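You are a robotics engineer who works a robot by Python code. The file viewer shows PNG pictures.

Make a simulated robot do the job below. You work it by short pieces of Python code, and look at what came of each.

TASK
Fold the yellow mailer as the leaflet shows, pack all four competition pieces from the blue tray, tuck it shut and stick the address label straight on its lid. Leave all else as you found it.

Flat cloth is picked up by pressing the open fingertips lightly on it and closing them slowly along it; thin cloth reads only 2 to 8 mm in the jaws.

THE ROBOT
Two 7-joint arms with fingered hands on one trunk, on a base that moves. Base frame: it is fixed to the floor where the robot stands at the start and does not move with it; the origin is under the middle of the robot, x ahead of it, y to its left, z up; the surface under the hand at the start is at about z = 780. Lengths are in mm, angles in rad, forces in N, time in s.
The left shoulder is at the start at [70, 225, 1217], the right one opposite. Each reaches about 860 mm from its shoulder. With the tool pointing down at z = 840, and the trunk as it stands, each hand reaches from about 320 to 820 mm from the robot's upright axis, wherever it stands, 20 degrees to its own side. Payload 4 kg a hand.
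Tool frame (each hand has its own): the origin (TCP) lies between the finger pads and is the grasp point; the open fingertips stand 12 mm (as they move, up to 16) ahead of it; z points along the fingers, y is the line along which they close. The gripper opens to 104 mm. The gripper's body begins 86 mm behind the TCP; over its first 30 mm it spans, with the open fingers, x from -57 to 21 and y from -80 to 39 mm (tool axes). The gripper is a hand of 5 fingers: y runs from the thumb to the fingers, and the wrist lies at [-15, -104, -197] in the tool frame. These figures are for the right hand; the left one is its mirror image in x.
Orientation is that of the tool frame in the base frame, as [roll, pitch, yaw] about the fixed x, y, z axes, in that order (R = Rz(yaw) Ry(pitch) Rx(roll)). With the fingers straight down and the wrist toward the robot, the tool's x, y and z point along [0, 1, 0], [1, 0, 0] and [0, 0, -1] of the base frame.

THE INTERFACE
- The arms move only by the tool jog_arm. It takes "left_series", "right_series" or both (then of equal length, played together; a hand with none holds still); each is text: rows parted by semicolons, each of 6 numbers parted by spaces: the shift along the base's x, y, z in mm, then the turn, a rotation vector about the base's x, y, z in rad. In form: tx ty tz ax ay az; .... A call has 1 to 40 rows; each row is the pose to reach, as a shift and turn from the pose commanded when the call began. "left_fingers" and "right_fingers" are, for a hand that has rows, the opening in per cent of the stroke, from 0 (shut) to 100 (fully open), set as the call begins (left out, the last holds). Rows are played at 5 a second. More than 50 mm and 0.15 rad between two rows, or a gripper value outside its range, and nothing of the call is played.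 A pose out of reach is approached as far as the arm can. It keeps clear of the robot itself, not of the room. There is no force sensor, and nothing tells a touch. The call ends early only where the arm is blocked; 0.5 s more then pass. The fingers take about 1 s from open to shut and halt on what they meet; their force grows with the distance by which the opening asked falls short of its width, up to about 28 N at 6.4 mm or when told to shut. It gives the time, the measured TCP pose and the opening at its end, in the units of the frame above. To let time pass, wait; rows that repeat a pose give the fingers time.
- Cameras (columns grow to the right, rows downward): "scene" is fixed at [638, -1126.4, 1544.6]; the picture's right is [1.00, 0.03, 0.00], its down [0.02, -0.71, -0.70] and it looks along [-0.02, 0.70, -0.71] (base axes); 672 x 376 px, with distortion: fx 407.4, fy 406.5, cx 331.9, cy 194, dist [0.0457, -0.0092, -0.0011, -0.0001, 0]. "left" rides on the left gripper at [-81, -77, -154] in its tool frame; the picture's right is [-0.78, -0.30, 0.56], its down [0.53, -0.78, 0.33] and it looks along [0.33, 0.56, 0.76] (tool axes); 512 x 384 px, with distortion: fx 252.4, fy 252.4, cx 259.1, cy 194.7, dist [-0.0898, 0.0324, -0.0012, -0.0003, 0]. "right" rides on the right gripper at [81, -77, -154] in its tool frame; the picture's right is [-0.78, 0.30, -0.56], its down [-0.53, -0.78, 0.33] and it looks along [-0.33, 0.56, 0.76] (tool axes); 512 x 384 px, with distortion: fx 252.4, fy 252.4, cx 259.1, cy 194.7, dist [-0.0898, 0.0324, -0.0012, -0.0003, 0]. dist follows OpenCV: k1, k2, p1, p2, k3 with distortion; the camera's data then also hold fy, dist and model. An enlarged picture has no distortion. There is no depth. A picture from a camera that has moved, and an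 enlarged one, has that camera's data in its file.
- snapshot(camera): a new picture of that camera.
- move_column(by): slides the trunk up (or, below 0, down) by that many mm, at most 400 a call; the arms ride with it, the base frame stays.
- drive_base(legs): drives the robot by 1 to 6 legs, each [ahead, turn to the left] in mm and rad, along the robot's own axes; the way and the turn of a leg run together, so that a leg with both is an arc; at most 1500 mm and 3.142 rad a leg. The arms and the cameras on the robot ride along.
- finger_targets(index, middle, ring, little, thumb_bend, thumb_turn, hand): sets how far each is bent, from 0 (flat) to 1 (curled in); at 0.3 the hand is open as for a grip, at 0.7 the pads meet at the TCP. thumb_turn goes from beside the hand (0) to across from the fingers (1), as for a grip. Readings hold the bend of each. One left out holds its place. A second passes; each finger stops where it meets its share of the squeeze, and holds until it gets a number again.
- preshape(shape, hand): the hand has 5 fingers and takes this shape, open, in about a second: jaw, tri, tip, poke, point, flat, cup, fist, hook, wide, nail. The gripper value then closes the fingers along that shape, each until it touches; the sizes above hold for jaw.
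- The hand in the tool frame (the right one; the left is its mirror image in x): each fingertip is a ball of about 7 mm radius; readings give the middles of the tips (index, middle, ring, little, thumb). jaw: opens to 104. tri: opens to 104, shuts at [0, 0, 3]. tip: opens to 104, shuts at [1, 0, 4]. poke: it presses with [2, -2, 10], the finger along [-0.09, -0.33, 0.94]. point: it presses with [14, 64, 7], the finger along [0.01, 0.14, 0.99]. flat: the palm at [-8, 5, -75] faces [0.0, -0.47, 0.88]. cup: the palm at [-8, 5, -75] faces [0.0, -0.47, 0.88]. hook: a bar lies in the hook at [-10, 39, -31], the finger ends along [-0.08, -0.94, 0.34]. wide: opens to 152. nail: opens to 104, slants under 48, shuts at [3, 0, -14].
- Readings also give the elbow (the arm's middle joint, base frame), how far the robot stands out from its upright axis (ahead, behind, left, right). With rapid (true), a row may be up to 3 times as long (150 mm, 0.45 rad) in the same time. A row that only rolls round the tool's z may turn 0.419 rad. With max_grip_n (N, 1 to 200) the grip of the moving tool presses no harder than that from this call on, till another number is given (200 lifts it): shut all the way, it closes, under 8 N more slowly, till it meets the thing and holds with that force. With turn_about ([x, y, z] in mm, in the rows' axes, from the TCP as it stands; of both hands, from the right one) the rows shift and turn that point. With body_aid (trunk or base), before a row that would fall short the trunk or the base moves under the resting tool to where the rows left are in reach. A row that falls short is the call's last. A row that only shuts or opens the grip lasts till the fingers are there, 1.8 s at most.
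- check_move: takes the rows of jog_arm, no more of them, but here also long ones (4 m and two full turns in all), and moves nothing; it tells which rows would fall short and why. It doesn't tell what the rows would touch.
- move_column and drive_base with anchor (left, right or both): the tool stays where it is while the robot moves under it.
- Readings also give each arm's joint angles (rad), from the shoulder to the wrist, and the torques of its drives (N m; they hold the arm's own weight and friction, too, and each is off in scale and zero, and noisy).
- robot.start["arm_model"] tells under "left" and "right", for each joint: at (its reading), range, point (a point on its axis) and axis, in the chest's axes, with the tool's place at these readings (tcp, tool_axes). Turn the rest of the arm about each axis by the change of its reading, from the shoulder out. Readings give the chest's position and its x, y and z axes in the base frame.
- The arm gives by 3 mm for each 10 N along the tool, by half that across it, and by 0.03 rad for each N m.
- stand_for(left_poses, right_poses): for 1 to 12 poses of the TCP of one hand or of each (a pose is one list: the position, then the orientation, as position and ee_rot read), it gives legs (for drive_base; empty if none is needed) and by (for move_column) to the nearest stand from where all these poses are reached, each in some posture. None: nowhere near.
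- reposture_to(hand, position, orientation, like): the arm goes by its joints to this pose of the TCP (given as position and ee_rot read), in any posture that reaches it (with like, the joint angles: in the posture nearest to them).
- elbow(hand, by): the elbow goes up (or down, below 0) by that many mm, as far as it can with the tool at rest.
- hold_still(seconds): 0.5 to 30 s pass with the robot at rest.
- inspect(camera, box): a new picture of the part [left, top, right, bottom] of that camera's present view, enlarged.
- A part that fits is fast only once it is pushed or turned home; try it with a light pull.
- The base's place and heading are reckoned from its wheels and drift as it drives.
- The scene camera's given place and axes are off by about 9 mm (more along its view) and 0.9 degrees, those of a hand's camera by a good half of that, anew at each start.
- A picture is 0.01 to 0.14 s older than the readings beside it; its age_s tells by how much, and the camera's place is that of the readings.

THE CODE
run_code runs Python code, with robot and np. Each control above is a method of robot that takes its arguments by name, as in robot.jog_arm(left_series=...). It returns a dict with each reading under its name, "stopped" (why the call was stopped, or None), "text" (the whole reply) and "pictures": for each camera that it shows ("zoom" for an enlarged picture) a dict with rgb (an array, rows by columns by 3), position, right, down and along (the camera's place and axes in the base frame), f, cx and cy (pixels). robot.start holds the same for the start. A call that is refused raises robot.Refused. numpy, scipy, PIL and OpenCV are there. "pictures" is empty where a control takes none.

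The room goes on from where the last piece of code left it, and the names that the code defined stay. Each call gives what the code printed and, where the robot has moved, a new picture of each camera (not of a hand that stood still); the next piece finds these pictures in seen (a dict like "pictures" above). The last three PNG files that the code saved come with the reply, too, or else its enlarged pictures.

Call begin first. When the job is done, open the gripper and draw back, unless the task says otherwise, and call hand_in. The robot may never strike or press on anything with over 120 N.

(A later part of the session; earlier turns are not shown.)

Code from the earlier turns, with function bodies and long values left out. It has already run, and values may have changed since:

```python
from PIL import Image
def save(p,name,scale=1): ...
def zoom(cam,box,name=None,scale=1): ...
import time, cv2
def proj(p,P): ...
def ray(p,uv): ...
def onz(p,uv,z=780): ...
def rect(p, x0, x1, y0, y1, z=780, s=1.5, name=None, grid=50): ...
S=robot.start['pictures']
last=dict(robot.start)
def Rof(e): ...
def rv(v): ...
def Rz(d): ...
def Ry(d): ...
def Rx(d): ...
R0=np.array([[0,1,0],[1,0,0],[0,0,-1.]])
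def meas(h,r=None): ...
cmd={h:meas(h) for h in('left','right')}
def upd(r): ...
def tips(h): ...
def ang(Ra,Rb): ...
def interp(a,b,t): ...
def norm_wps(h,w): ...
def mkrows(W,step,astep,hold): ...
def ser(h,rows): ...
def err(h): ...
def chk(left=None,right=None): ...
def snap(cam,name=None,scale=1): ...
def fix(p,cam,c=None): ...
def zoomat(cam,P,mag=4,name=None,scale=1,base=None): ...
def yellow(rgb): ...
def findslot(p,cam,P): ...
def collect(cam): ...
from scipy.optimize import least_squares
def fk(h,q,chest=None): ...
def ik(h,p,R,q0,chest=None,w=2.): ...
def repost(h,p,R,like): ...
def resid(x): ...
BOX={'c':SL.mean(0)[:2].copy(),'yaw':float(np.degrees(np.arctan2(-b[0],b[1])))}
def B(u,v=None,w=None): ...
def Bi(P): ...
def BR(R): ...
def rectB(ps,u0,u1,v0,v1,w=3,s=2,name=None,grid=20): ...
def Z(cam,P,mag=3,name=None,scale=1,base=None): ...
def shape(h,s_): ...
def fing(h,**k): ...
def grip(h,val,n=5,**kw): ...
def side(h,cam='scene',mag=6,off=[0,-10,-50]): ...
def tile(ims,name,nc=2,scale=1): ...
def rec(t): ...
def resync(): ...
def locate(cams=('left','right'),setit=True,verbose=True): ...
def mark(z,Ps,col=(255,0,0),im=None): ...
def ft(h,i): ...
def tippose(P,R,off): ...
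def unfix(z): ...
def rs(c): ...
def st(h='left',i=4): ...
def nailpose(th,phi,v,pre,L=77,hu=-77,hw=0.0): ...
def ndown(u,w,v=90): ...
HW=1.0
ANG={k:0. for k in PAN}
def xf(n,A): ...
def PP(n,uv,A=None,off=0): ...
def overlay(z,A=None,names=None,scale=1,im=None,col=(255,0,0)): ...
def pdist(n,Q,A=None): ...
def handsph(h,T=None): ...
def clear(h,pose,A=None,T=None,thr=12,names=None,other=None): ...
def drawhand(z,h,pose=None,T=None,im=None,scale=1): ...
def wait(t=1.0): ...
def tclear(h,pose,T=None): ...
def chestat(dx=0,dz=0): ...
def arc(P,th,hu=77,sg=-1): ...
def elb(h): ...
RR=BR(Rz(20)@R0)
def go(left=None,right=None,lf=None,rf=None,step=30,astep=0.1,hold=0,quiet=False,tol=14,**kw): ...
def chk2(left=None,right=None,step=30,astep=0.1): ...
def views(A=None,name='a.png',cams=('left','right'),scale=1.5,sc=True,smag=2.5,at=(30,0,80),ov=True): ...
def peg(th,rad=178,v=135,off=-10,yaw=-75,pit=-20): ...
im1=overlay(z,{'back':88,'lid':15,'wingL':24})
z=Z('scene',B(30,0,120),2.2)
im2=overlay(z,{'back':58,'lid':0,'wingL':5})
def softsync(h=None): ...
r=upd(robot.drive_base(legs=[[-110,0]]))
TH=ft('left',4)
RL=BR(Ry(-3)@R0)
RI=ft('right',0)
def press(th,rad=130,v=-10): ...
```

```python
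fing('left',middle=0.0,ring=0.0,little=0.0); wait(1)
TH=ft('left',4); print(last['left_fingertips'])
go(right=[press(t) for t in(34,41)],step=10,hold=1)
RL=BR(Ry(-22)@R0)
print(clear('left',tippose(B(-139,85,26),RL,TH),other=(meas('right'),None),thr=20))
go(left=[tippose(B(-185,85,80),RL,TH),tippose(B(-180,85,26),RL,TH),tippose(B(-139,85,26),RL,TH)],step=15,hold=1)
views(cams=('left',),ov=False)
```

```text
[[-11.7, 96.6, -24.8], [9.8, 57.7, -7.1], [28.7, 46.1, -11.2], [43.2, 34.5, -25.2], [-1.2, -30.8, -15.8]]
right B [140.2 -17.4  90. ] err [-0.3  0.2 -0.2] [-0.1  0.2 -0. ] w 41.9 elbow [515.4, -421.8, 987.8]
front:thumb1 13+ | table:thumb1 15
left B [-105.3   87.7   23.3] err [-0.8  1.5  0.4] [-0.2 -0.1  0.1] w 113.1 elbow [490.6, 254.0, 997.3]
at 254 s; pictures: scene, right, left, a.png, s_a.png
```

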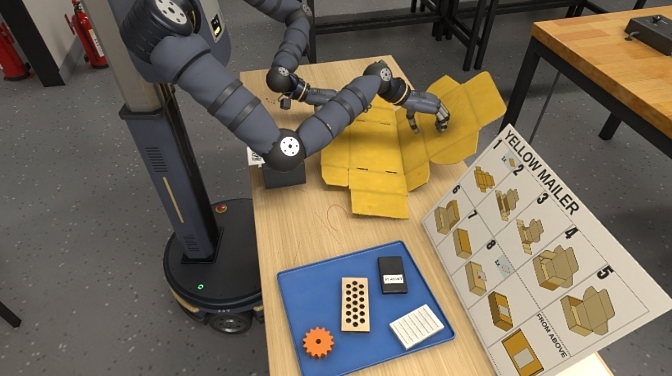

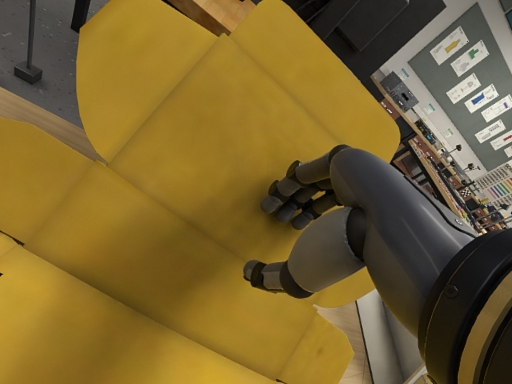

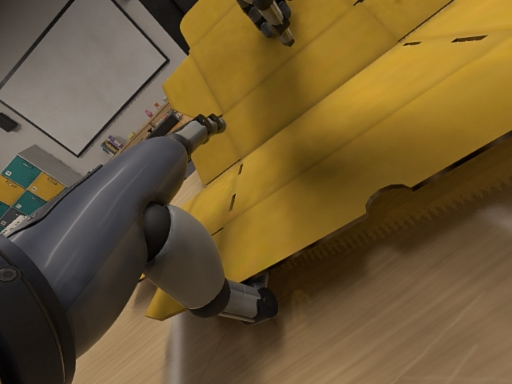

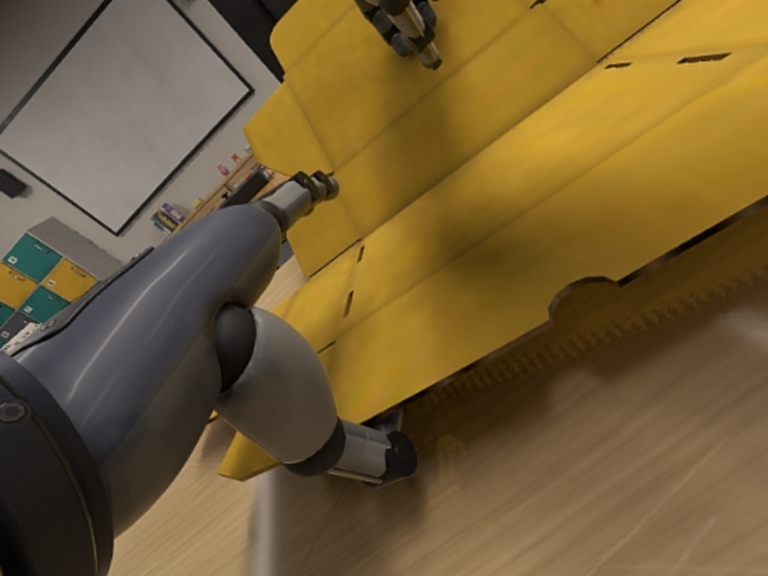

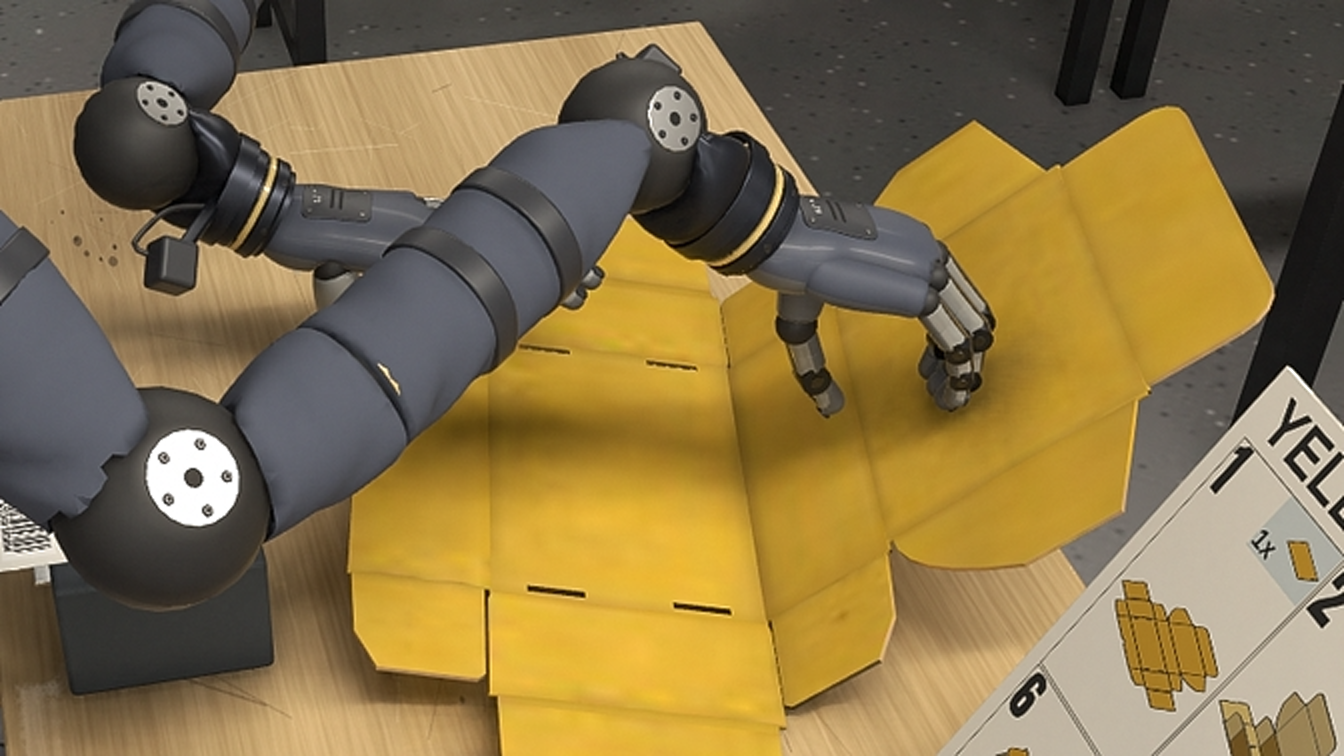

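```python
RR=BR(Rz(45)@R0)
for P in[(0,-25,110),(0,-25,10)]: print(clear('right',(B(P),RR),{'front':30},other=(meas('left'),None),thr=20))
go(right=[press(50),press(62),press(80),(B(0,-25,110),RR),(B(0,-25,55),RR)],step=20)
go(right=[(B(0,-25,20),RR)],step=8)
go(right=[(B(0,-25,9),RR)],step=4,hold=1); print(Bi(tips('right')))
views({'front':31},cams=('left','right'))
```

```text
base:middle2 -4+ | table:middle2 -1
right B [ -1.7 -24.7  54.6] err [-1.7  0.3 -0.4] [ 0.1 -0.1  0.3] w 41.9 elbow [481.5, -506.0, 1004.3]
right B [  0.2 -24.3  22.5] err [0.2 0.7 2.5] [-0.   0.   0.3] w 42.4 elbow [473.1, -499.5, 994.8]
right B [  1.1 -22.9  14.6] err [1.1 2.1 5.6] [ 0.4 -0.4  0.4] w 33.8 elbow [470.1, -497.9, 991.1]
[[ 11.3  -3.8  11.8]
 [ 25.1 -13.4  12. ]
 [ 41.  -20.7  15.1]
 [ 52.  -30.5  26.8]
 [-12.5 -35.5  13.7]]
at 261 s; pictures: scene, right, a.png, s_a.png
```

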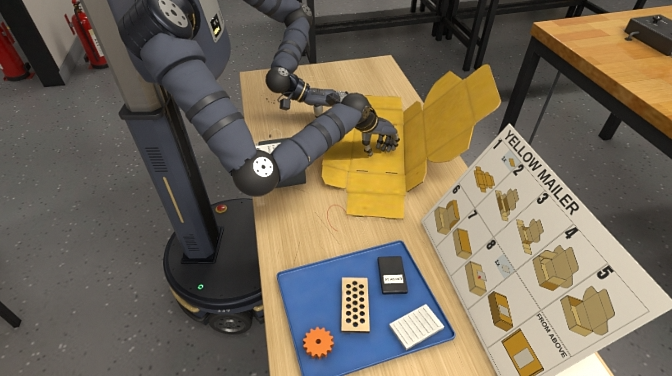

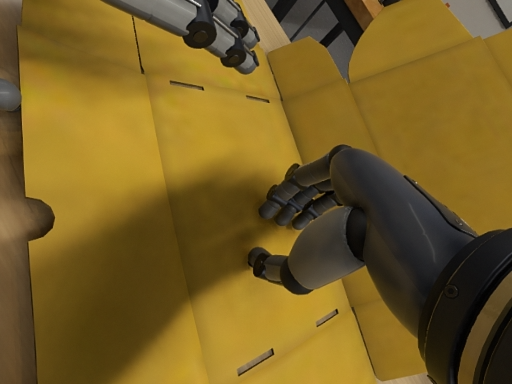

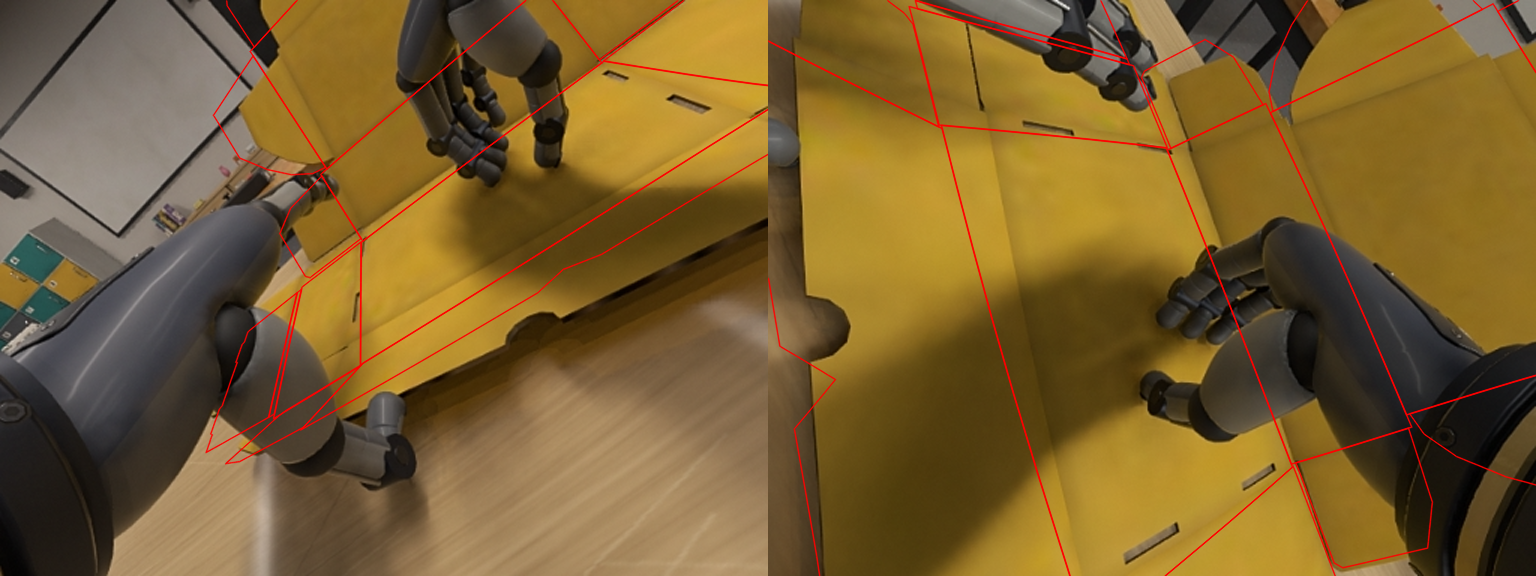

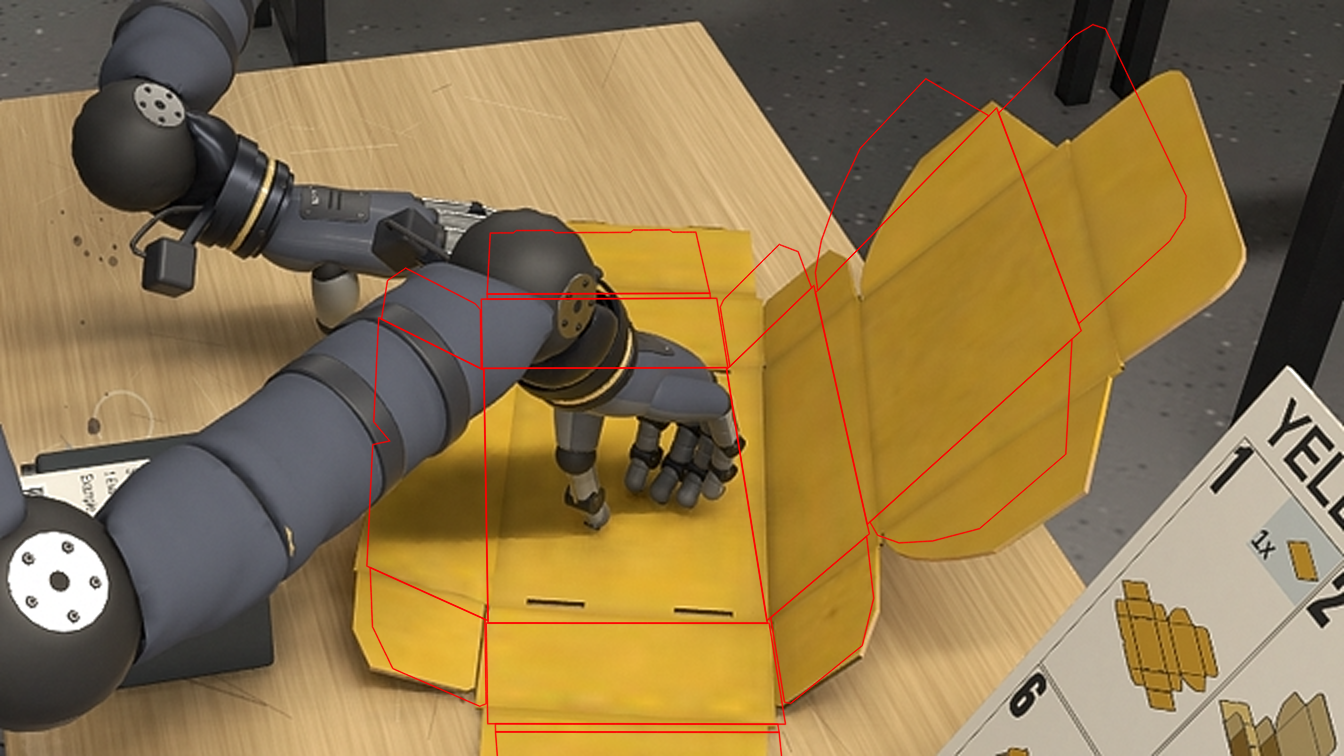

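```python
def fitpts(obs,free=(),pose=True,apply=True):
    # obs: (picture, panel, (u,v), (px,py))
    c0=BOX['c'].copy(); y0=BOX['yaw']; k=3 if pose else 0
    def f(x):
        if pose: BOX['c']=c0+x[:2]; BOX['yaw']=y0+x[2]
        A=dict(zip(free,x[k:])); out=[]
        for z,n,uv,px in obs:
            P=B(PP(n,uv,A)); d=(P-z['position'])@z['along']; out+=list((proj(z,P)-np.array(px))/z['f']*d)
        return np.array(out)
    s=least_squares(f,np.r_[np.zeros(k),[ANG[n] for n in free]]); f(s.x)
    print('fit',BOX['c'],round(BOX['yaw'],2),{n:round(a,1) for n,a in zip(free,s.x[k:])},'res',s.fun)
    if apply: ANG.update({n:float(a) for n,a in zip(free,s.x[k:])})
    else: BOX['c']=c0;BOX['yaw']=y0
zr=fix(snap('right'),'right'); zl=fix(snap('left'),'left')
fitpts([(zr,'base',(-40.6,114.6),(187,85)),(zr,'base',(40.6,114.6),(258,99)),(zr,'base',(-40.6,-114.6),(256,362)),(zr,'base',(40.6,-114.6),(327,317.5))])
locate(('right',))
fitpts([(zl,'front',(-154,11),(509/1.5,346/1.5)),(zl,'front',(-154,-11),(561/1.5,321/1.5)),(zr,'front',(-154,11),(27,197)),(zr,'front',(-154,-11),(29,240))],['front'],pose=False)
print(Bi(tips('left')))
views()
```

```text
fit [ 746.8 -145.4] -4.56 {} res [-0.   1.5 -0.5  1.  -0.4 -1.1 -0.7 -0.5]
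right 0 [0.1 0.8 0. ]
right 1 [-0.4  1.   0. ]
right 2 [-0.2 -0.7  0. ]
right 3 [-1.  -0.7  0. ]
box [ 746.4 -145.2] -4.66 n 4
fit [ 746.4 -145.2] -4.66 {'front': np.float64(13.5)} res [-0.6  0.   0.5 -0.4  0.1  0.7  0.5  1. ]
[[ -46.2   65.3   81.8]
 [ -37.3   89.3   81.1]
 [ -49.9  109.5   81.4]
 [ -74.6  127.8   83.8]
 [-161.2   65.4   23.1]]
at 261 s; pictures: a.png, s_a.png
```

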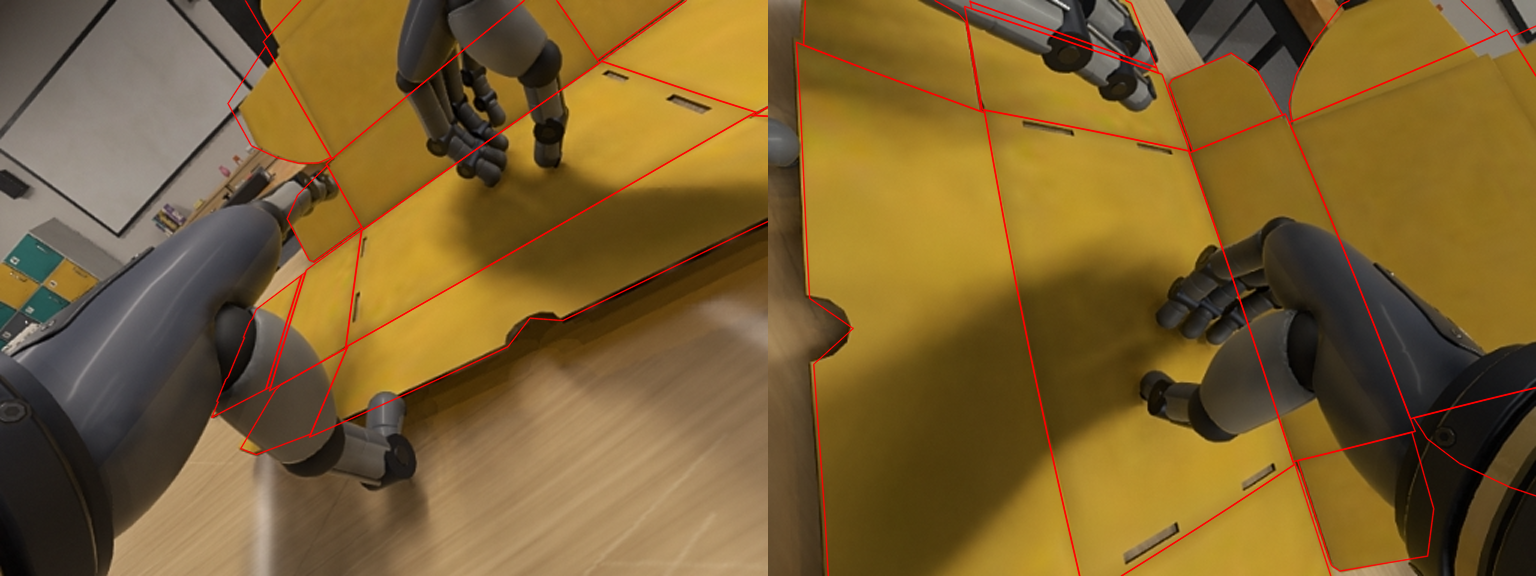

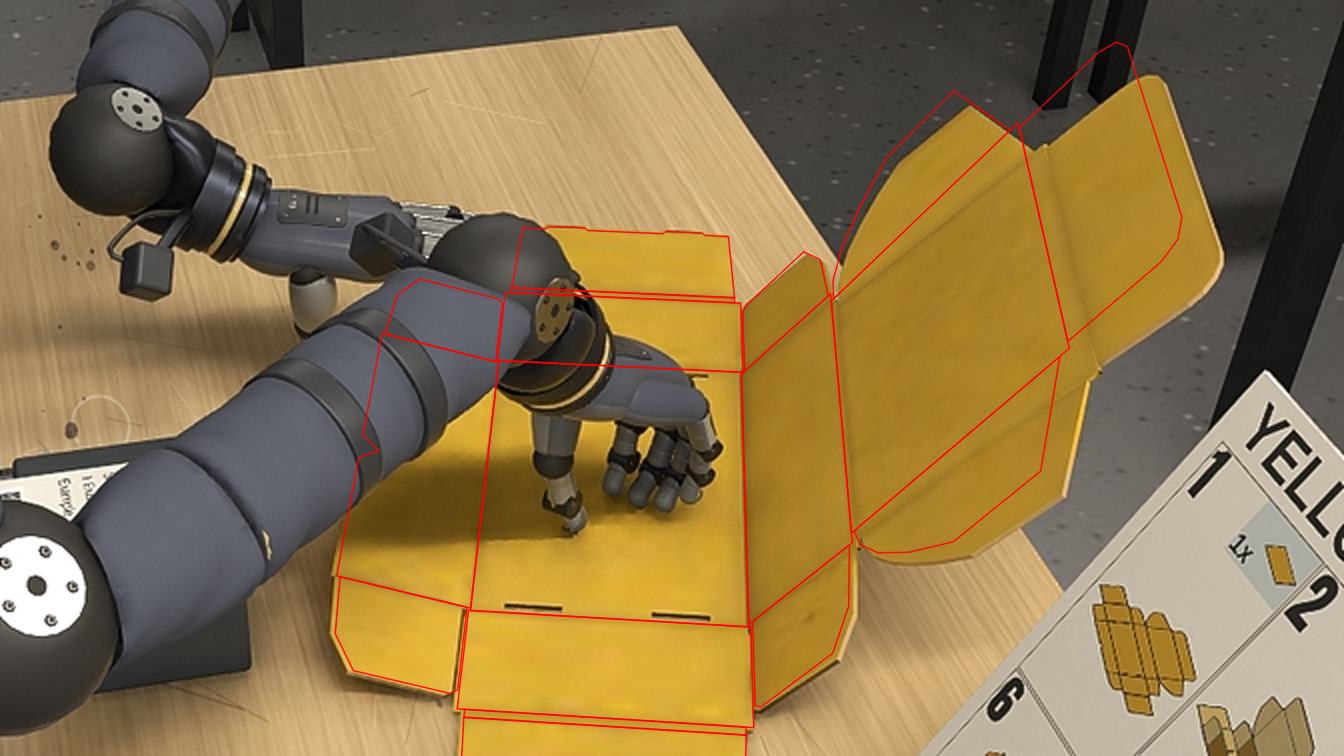

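```python
ANG.update(lid=-4)
def tri(obs):
    A=np.zeros((3,3));b=np.zeros(3)
    for p,uv in obs:
        d=ray(p,uv); M_=np.eye(3)-np.outer(d,d); A+=M_; b+=M_@p['position']
    P=np.linalg.solve(A,b); return P,[round(float(np.linalg.norm(np.cross(P-p['position'],ray(p,uv)))),1) for p,uv in obs]
s0=fix(S['scene'],'scene'); r0=fix(S['right'],'right')
im=cv2.resize(s0['rgb'][125:200,235:320],None,fx=9,fy=9,interpolation=cv2.INTER_CUBIC)
im2=cv2.resize(r0['rgb'][115:284,0:170],None,fx=4,fy=4,interpolation=cv2.INTER_CUBIC)[:675]
Image.fromarray(np.hstack([im,im2])).save('a.png')
```

```text
at 261 s; pictures: a.png
```

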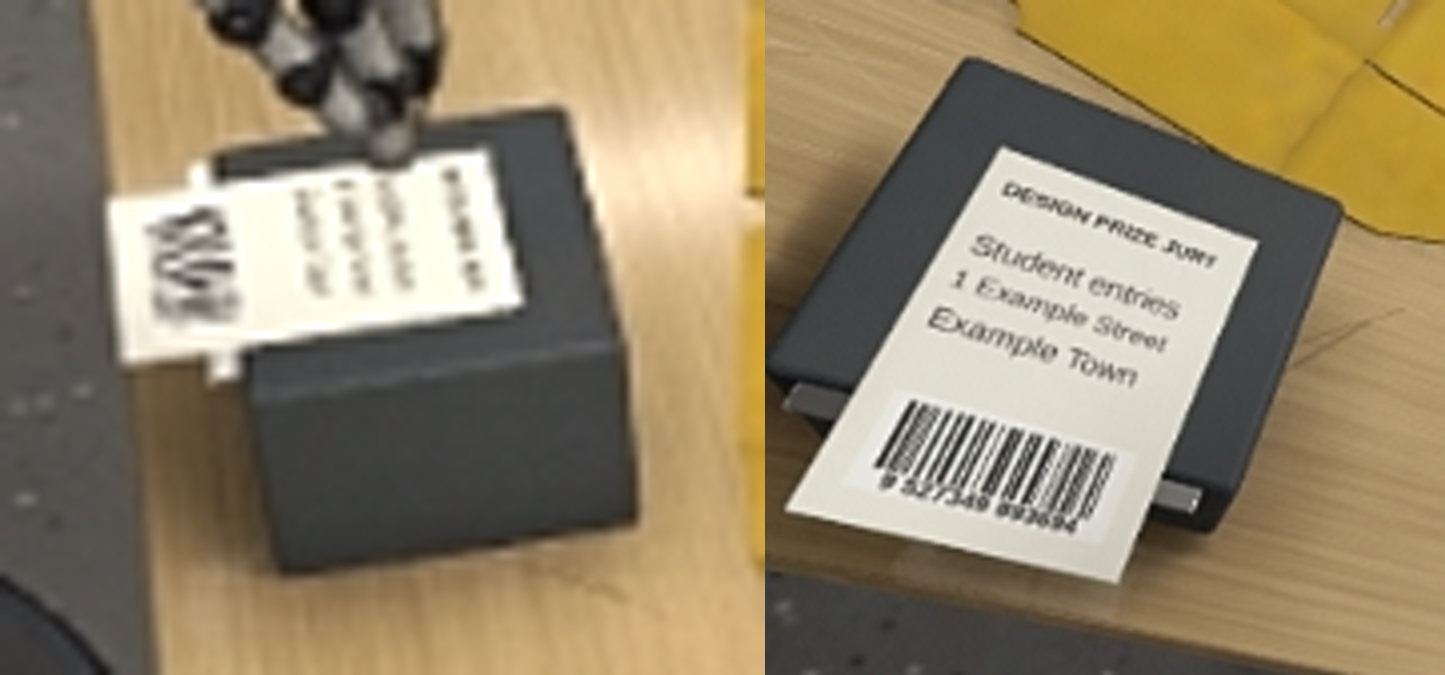

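```python
sp=lambda x,y:((x+.5)/9-.5+235,(y+.5)/9-.5+125); rp=lambda x,y:((x-765+.5)/4-.5,(y+.5)/4-.5+115)
LAB=[]
for n,a,b in[('top far-left',(566,106),(970,55)),('top far-right',(625,345),(1345,203)),('top near-right',(252,397),(1240,490)),('label far-left',(489,151),(1002,148)),('label far-right',(524,306),(1258,241)),('label near-right',(123,363),(1118,583)),('label near-left',(107,199),(786,511))]:
    P,e=tri([(s0,sp(*a)),(r0,rp(*b))]); print(n,P,e)
    if 'label' in n: LAB.append(P)
print(onz(s0,sp(280,576),780),onz(s0,sp(639,523),780))
```

```text
top far-left [ 513.5 -194.2  855.4] [0.1, 0.1]
top far-right [ 540.3 -307.8  854.7] [0.1, 0.1]
top near-right [ 436.4 -333.4  856.7] [0.7, 0.7]
label far-left [ 492.2 -220.1  857.6] [0.1, 0.1]
label far-right [ 509.8 -293.5  857.3] [0.0, 0.0]
label near-right [ 397.9 -320.3  858. ] [1.1, 1.1]
label near-left [ 380.6 -247.4  860.1] [0.6, 0.6]
[ 432.9 -328.   780. ] [ 539.4 -303.7  780. ]
at 261 s; pictures: none, as the robot has not moved
```

```python
DA=np.array([[0.973,0.232,0],[-0.232,0.973,0],[0,0,1]])
def ddisp(P):
    q=(P-np.array([459,-266,820]))@DA.T; return np.linalg.norm(np.maximum(abs(q)-np.array([72,60,40]),0),axis=-1)
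def armclear(h,pose,q=None,chest=None,T=None):
    if q is None: q,e=ik(h,*pose,np.array(last[h+'_joint angles']),chest)
    else: e=0
    J=fk(h,q,chest)[2]; F=np.linspace(J[3],J[5],10); C,r,nm=handsph(h,T); P=pose[0]+C@pose[1].T
    return 'ik %.0f q4 %.2f q6 %.2f elbow %s disp: hand %.0f fore %.0f'%(e,q[3],q[5],J[3].round(),(ddisp(P)-r).min(),(ddisp(F)-52).min())
FLAT=np.array([[10.5,92.7,-19.7],[-10.4,103.5,-16.3],[-32.2,93.3,-19.6],[-56.5,69.8,-29.8],[43,54.4,-45.4]])
for u,v,yaw,pit in[(-50,0,20,-15),(-50,-20,40,-15),(-50,-10,50,-15),(-55,0,60,-15),(-55,20,45,-10),(-55,30,30,-10)]:
    R=BR(Rz(yaw)@Ry(pit)@R0); pose=tippose(B(u,v,9),R,FLAT[1]); print((u,v,yaw,pit),armclear('right',pose,T=FLAT,chest=chestat(0,-30)))
    for a in(135,145): print('   ',a,clear('right',pose,{'back':a,'lid':2},T=FLAT,names=['back','lid','flap','wingR','beR','front','feR'],thr=20))
```

```text
(-50, 0, 20, -15) ik 0 q4 2.15 q6 -1.08 elbow [ 286. -466.  874.] disp: hand -25 fore -14
    135 front:thumb2 3+ | table:middle2 2
    145 front:thumb2 3+ | table:middle2 2
(-50, -20, 40, -15) ik 0 q4 2.15 q6 -0.73 elbow [ 294. -544.  922.] disp: hand -25 fore -1
    135 front:index2 1+ | table:middle2 2
    145 front:index2 1+ | table:middle2 2
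(-50, -10, 50, -15) ik 0 q4 2.08 q6 -0.59 elbow [ 335. -572.  955.] disp: hand -20 fore 2
    135 front:index2 0+ | table:middle2 2
    145 front:index2 0+ | table:middle2 2
(-55, 0, 60, -15) ik 0 q4 2.00 q6 -0.45 elbow [ 375. -588.  989.] disp: hand -2 fore 13
    135 front:index2 -1+ | table:middle2 2
    145 lid:palm 14+ | wingR:palm 16+ | front:index2 -1+ | table:middle2 2
(-55, 20, 45, -10) ik 0 q4 2.15 q6 -0.88 elbow [ 348. -538.  926.] disp: hand -4 fore 19
    135 front:index2 0+ | table:middle2 2
    145 lid:palm 19+ | flap:flange 13+ | front:index2 0+ | table:middle2 2
(-55, 30, 30, -10) ik 0 q4 2.17 q6 -1.12 elbow [ 328. -481.  884.] disp: hand -8 fore -1
    135 front:index2 1+ | table:middle2 2
    145 front:index2 1+ | table:middle2 2
at 261 s; pictures: none, as the robot has not moved
```

```python
go(left=[tippose(B(-185,80,40),RL,TH),(B(-110,130,130),BR(R0))],right=[(B(-10,-20,60),RR),(B(-30,-170,170),BR(Rz(35)@R0))])
shape('left','tip'); grip('left',64,8); print(last['left_fingertips'])
locate()
T=np.array(last['left_fingertips']); mid=(T[0]+T[4])/2; d=T[0]-T[4]; print(d)
RL=BR(Rz(-np.degrees(np.arctan2(d[0],d[1])))@Ry(-np.degrees(np.arctan2(d[2],d[1])))@R0)
print(Bi(tippose(B(0,112,9),RL,mid)[0]+T@RL.T),clear('left',tippose(B(0,112,9),RL,mid),thr=20))
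go(left=[tippose(B(0,110,60),RL,mid),tippose(B(0,110,16),RL,mid)],hold=1); print(Bi(tips('left')))
```

```text
left B [-111.4  129.2  130. ] err [-1.5 -0.7  0. ] [-0.1  0.   0.2] w 113.3 elbow [504.3, 320.2, 1098.5]
right B [ -31.6 -170.5  170.3] err [-1.6 -0.4  0.3] [ 0.1 -0.3 -0.1] w 40.9 elbow [417.9, -608.2, 1083.1]
[[-0.5, 39.9, 4.0], [8.8, -3.2, -47.4], [24.9, -6.6, -54.2], [37.8, -7.9, -62.1], [-0.3, -41.2, 2.9]]
left 0 [-1.2  0.1  0. ]
left 1 [-1.3  0.1  0. ]
left 2 [-1.4 -0.2  0. ]
left 3 [-1.6 -0.3  0. ]
right 0 [-0.2 -0.4  0. ]
right 1 [ 0.1 -0.6  0. ]
right 2 [ 0.4 -0.5  0. ]
right 3 [ 0.4 -0.7  0. ]
box [ 745.8 -145.5] -4.63 n 8
[-0.2 81.1  1.1]
[[ 40.6 112.    9. ]
 [ -3.3 121.2  59.8]
 [ -6.8 137.3  66.6]
 [ -8.2 150.2  74.4]
 [-40.6 112.    9. ]] base:thumb2 -2+ | sideL:thumb2 3+ | table:thumb2 2
left B [ -2.  109.9  20.2] err [-2.6 -0.3  0.7] [0.2 0.1 0. ] w 66.9 elbow [526.2, 269.3, 1057.4]
[[ 38.  109.5  16.7]
 [ -5.8 118.6  67.6]
 [ -9.3 134.6  74.4]
 [-10.7 147.5  82.3]
 [-43.2 109.5  16.8]]
at 269 s; pictures: scene, right, left, 535_zoom.png, 536_zoom.png, 537_zoom.png
```

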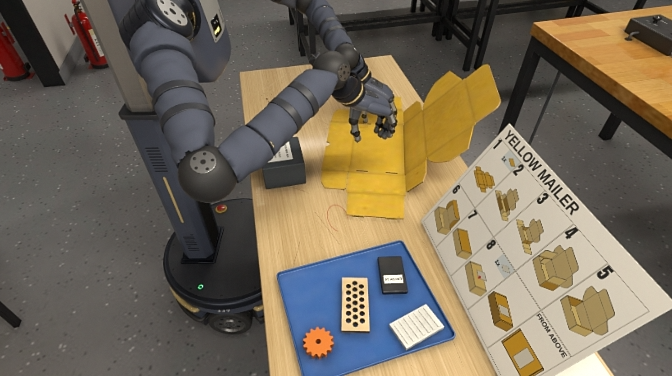

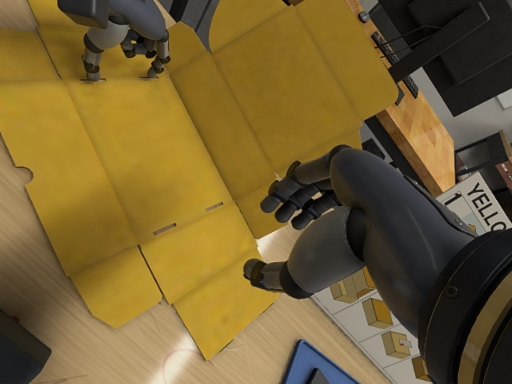

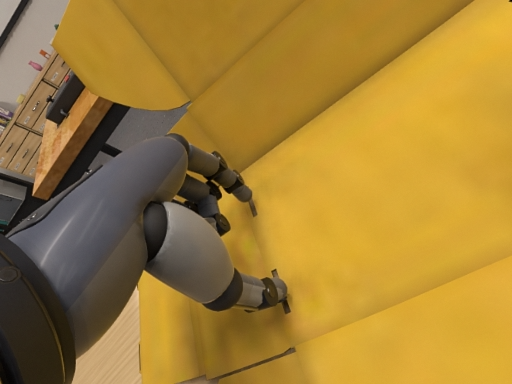

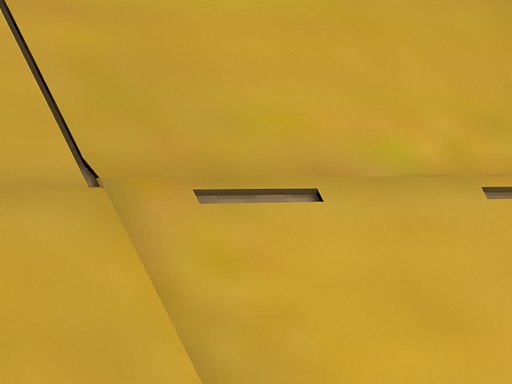

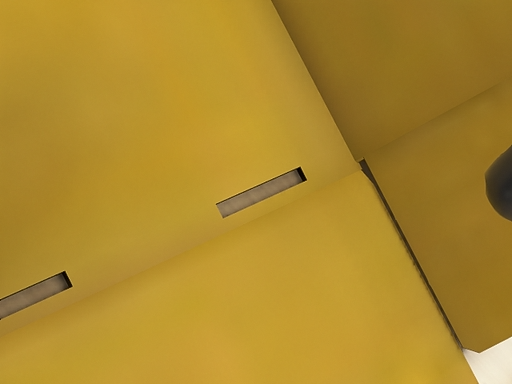

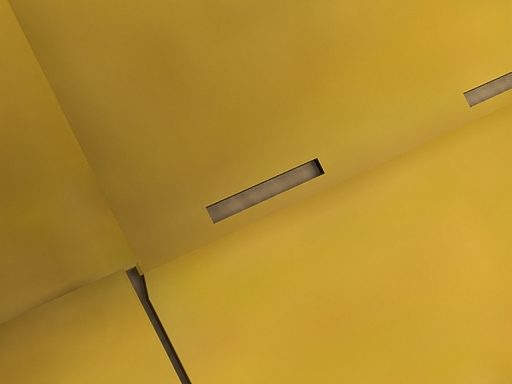

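```python
go(left=tippose(B(2,111,7),RL,mid),step=4,hold=1); print(Bi(tips('left'))[[0,4]])
go(left=tippose(B(2,141,7),RL,mid),step=5,hold=1); print(Bi(tips('left'))[[0,4]])
views(cams=('right',),sc=False)
```

```text
left B [  1.  111.1  13.6] err [-1.6 -0.2  3.1] [0.1 0.2 0.1] w 67.4 elbow [525.6, 263.7, 1056.5]
[[ 41.  110.8  10. ]
 [-41.5 110.4   9.9]]
left B [  2.2 138.3  13.8] err [-0.6 -3.   3.3] [-0.1  0.4  0.1] w 64.8 elbow [514.5, 285.7, 1063.2]
[[ 42.2 138.   10.1]
 [-37.2 138.5  11. ]]
at 271 s; pictures: scene, left, a.png
```

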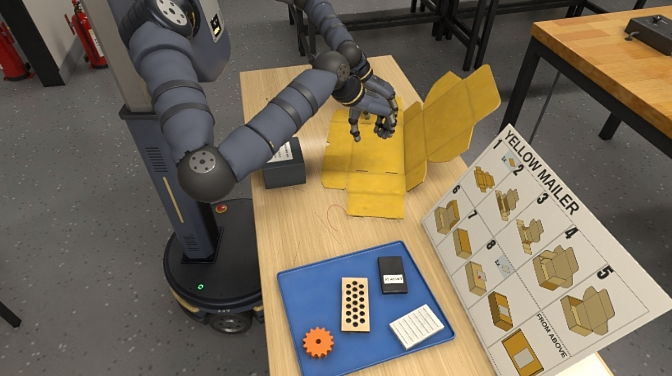

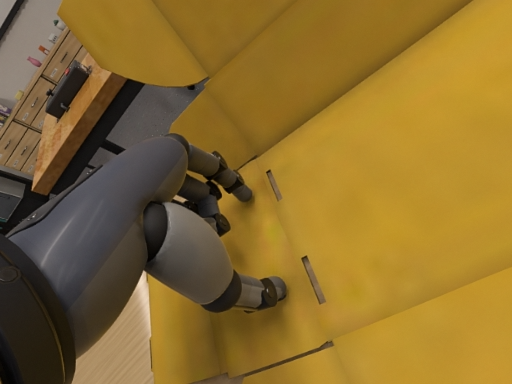

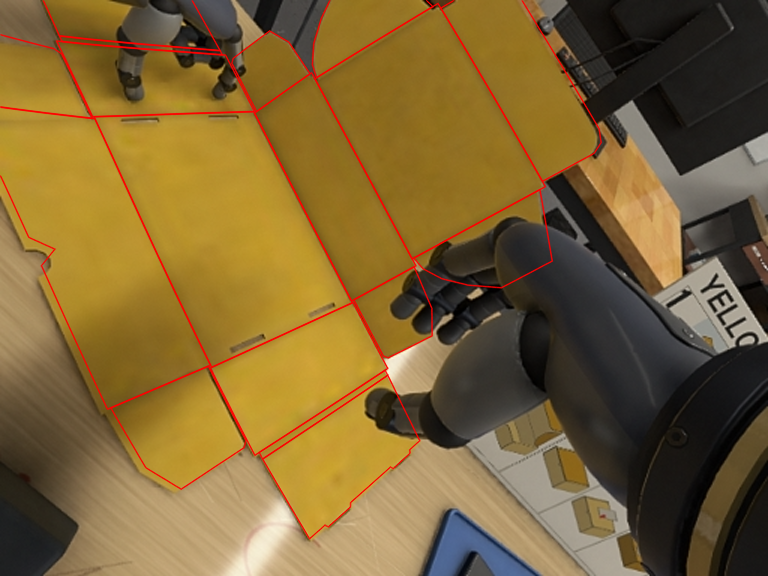

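```python
go(left=[tippose(B(2,141,60),RL,mid),(B(-110,100,90),BR(Ry(-15)@R0))],hold=2)
locate()
zl=Z('left',B(-150,0,10),3); zr=Z('right',B(-150,0,10),3)
def ov2(z,As,names):
    im=cv2.resize(z['rgb'],None,fx=1.5,fy=1.5,interpolation=cv2.INTER_CUBIC)
    for A,c in zip(As,[(255,0,0),(0,0,255),(0,200,0),(255,0,255)]):
        zz=dict(z); 
        for k in('f',): zz[k]=z[k]*1.5
        zz['cx']=(z['cx']+.5)*1.5-.5; zz['cy']=(z['cy']+.5)*1.5-.5
        if 'fy' in zz: zz['fy']=z['fy']*1.5
        im=overlay(zz,A,names,im=im,col=c)
    return im
tile([ov2(z,[{'front':0},{'front':7},{'front':14}],['front']) for z in(zl,zr)],'a.png')
```

```text
left B [-109.7  101.    92.2] err [0.4 1.  2.2] [-0.1 -0.2  0. ] w 65.5 elbow [493.7, 301.3, 1048.2]
left 0 [-0.8 -0.   0. ]
left 1 [-0.8 -0.2  0. ]
left 2 [-0.3  0.1  0. ]
left 3 [-0.6 -0.1  0. ]
right 0 [-0.8 -0.5  0. ]
right 1 [-0.9 -0.5  0. ]
right 2 [-0.8 -0.6  0. ]
right 3 [-0.7 -0.7  0. ]
box [ 745.1 -145.8] -4.57 n 8
at 273 s; pictures: scene, left, a.png
```

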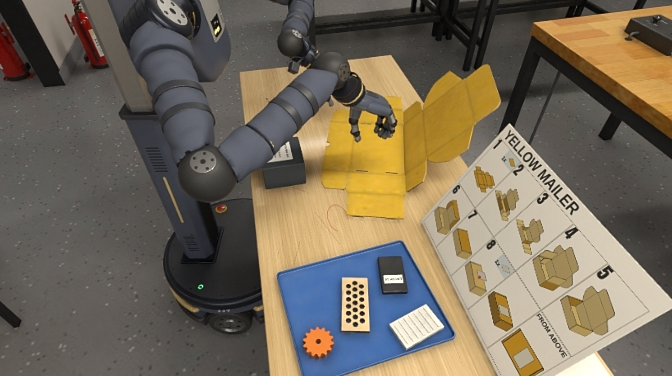

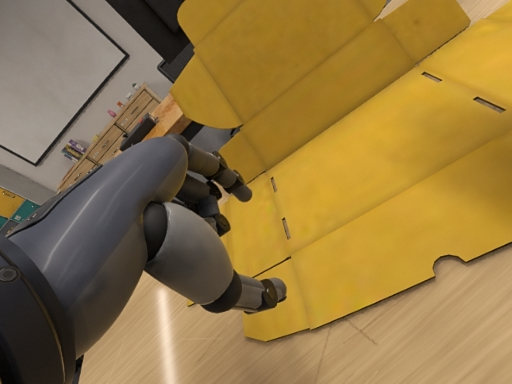

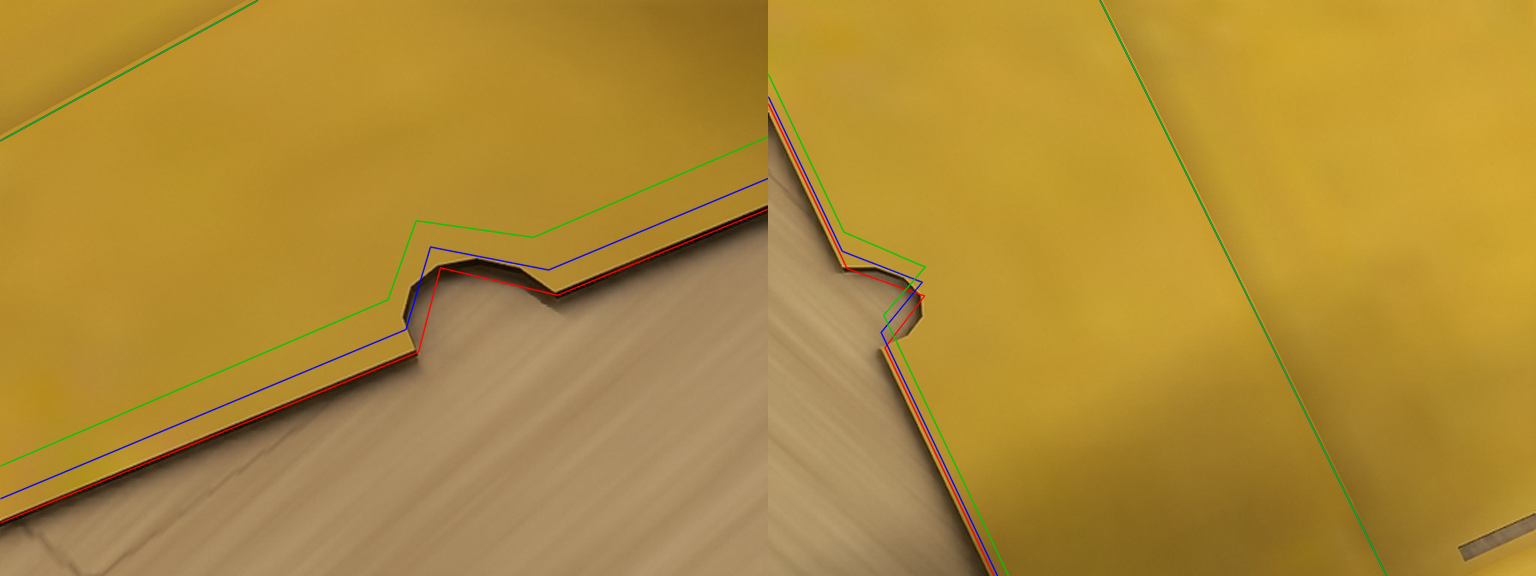

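```python
ANG.update(front=0)
shape('left','tip'); wait(0.5); fing('left',index=0.0); wait(1)
PEG2=np.array(last['left_fingertips']); IT=PEG2[0].copy(); print(PEG2)
def peg2(th):
    yaw=np.interp(th,[50,90,110],[-68,-82,-88]); v=np.interp(th,[45,70,95],[150,115,85]); rad=np.interp(th,[45,90],[125,105])
    return tippose(B(arc([77+rad,v,HW-9],th)),BR(Rz(yaw)@R0),IT)
RR=BR(Rz(45)@R0); hold_=(B(0,-240,9),RR)
print(armclear('right',hold_,chest=chestat(50,-50)))
q=np.array(last['left_joint angles'])
for th in(35,45,60,75,90,105,120,135,150):
    pose=peg2(th); q,e=ik('left',*pose,q,chestat(50,-50))
    print(th,clear('left',pose,{'back':max(52,th-2),'lid':2},other=(hold_,None)),'##',clear('right',hold_,{'back':th,'lid':3},names=['lid','flap','wingR','beR'],thr=40),round(e,1),np.round(q,2).tolist())
```

```text
[[-11.2  89.3 -16.1]
 [  8.8  -3.2 -47.4]
 [ 24.9  -6.6 -54.2]
 [ 37.8  -7.9 -62.1]
 [  0.4 -59.1   2.3]]
ik 0 q4 1.97 q6 -0.72 elbow [ 408. -637. 1057.] disp: hand 105 fore 179
35 wingL:index0 7- ## table:middle2 -2 0.2 [1.07, 0.33, -0.71, 0.79, 1.34, -1.35, -1.13]
45 wingL:index0 -6+ ## table:middle2 -2 0.0 [1.04, 0.38, -0.71, 0.93, 1.35, -1.38, -1.05]
60 lid:index2 10- | wingL:index1 -9- ## table:middle2 -2 0.0 [1.01, 0.41, -0.71, 1.09, 1.36, -1.43, -0.98]
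75 lid:index2 -6- | wingL:palm -12- ## beR:middle0 40+ | table:middle2 -2 0.0 [0.99, 0.42, -0.72, 1.18, 1.39, -1.47, -0.98]
90 lid:index0 -6- | wingL:palm -8- ## beR:middle0 31+ | table:middle2 -2 0.0 [0.97, 0.43, -0.73, 1.26, 1.41, -1.51, -0.99]
105 lid:index2 -3- | wingL:index0 7- ## wingR:palm 39+ | beR:middle0 21+ | table:middle2 -2 0.0 [0.94, 0.44, -0.74, 1.33, 1.43, -1.54, -1.02]
120 lid:index2 -3- ## wingR:palm 27+ | beR:middle0 13+ | table:middle2 -2 0.0 [0.89, 0.49, -0.73, 1.43, 1.44, -1.53, -1.0]
135 lid:index2 -3- ## wingR:palm 38- | beR:index0 12+ | table:middle2 -2 0.0 [0.82, 0.53, -0.73, 1.53, 1.43, -1.5, -0.97]
150 lid:index2 -3- ## beR:index1 11+ | table:middle2 -2 0.0 [0.75, 0.56, -0.73, 1.59, 1.42, -1.47, -0.97]
at 277 s; pictures: scene, left
```

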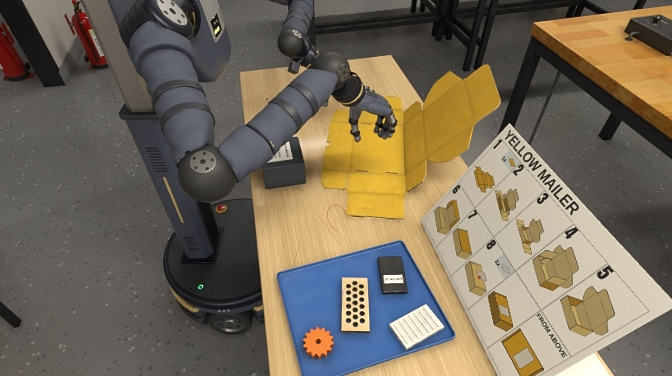

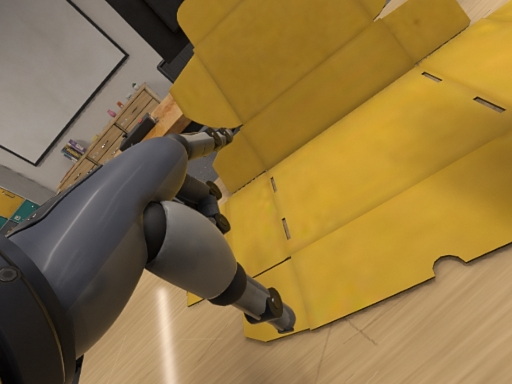

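```python
go(left=(B(-120,250,200),BR(Rz(-45)@R0)),right=(B(-80,-245,170),RR))
r=upd(robot.drive_base(legs=[[50,0]])); print(r['stopped'],r['robot x, y, heading'])
r=upd(robot.move_column(by=-50)); print(r['stopped'],r['chest position'])
wait(0.5); softsync(); 
locate()
PEG2=np.array(last['left_fingertips']); IT=PEG2[0].copy(); print(IT)
pre=peg2(35); pre=(pre[0]+Rz(BOX['yaw'])@[0,70,0],pre[1])
print(chk2(left=[(pre[0]+[0,0,60],pre[1]),pre]+[peg2(t) for t in(35,45,60,75,90,110,145)]))
go(right=[(B(-15,-245,60),RR),(B(-15,-245,20),RR)],rf=60,hold=2)
go(right=[(B(-15,-245,8),RR)],step=4,hold=1); print(Bi(tips('right')))
go(left=[(pre[0]+[0,0,60],pre[1]),pre])
go(left=[peg2(t) for t in(35,45,52,60,68,75,82,90,100,110)],step=15,hold=1)
views({'back':108,'lid':5},cams=('left',))
```

```text
left B [-121.9  249.1  202.5] err [-1.9 -0.7  2.5] [ 0.  -0.1 -0.1] w 144.6 elbow [379.0, 428.4, 1197.3]
right B [ -80.5 -246.1  170. ] err [-0.6 -1.1  0. ] [-0.1 -0.   0.3] w 40.9 elbow [333.2, -657.7, 1171.8]
None [256.1, -109.2, 0.034]
None [255.8, -107.9, 1155.2]
left 0 [-3. -0.  0.]
left 1 [-2.4  0.3  0. ]
left 2 [-3.2  1.9  0. ]
left 3 [-2.8  2.   0. ]
right 0 [ 0.6 -0.3  0. ]
right 1 [0.9 0.  0. ]
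right 2 [0.7 0.1 0. ]
right 3 [1.  0.1 0. ]
box [ 744.1 -145.2] -4.6 n 8
[-12.1  96.3 -24.5]
every row is in reach
right B [ -16.1 -245.4   19.1] err [-1.2 -0.3 -0.9] [-0.1  0.1  0.3] w 61.7 elbow [394.9, -643.9, 1071.6]
right B [ -14.5 -243.1   14.9] err [0.6 1.9 6.9] [ 0.1 -0.3  0.3] w 61.6 elbow [395.7, -641.5, 1066.6]
[[   7.7 -211.6   11.3]
 [  19.9 -223.5   10.8]
 [  31.1 -235.    14.9]
 [  43.9 -244.4   27.5]
 [ -43.1 -271.6   12. ]]
left B [160.  312.1  41.6] err [ 0.2 -1.7  0.8] [-0.2 -0.  -0.3] w 142.6 elbow [609.0, 263.0, 1080.2]
left B [ 58.3 179.6  79.2] err [-0.1 -2.   1. ] [-0.  -0.1  0.3] w 145.7 elbow [583.1, 309.8, 1097.9]
at 293 s; pictures: scene, right, left, a.png, s_a.png
```

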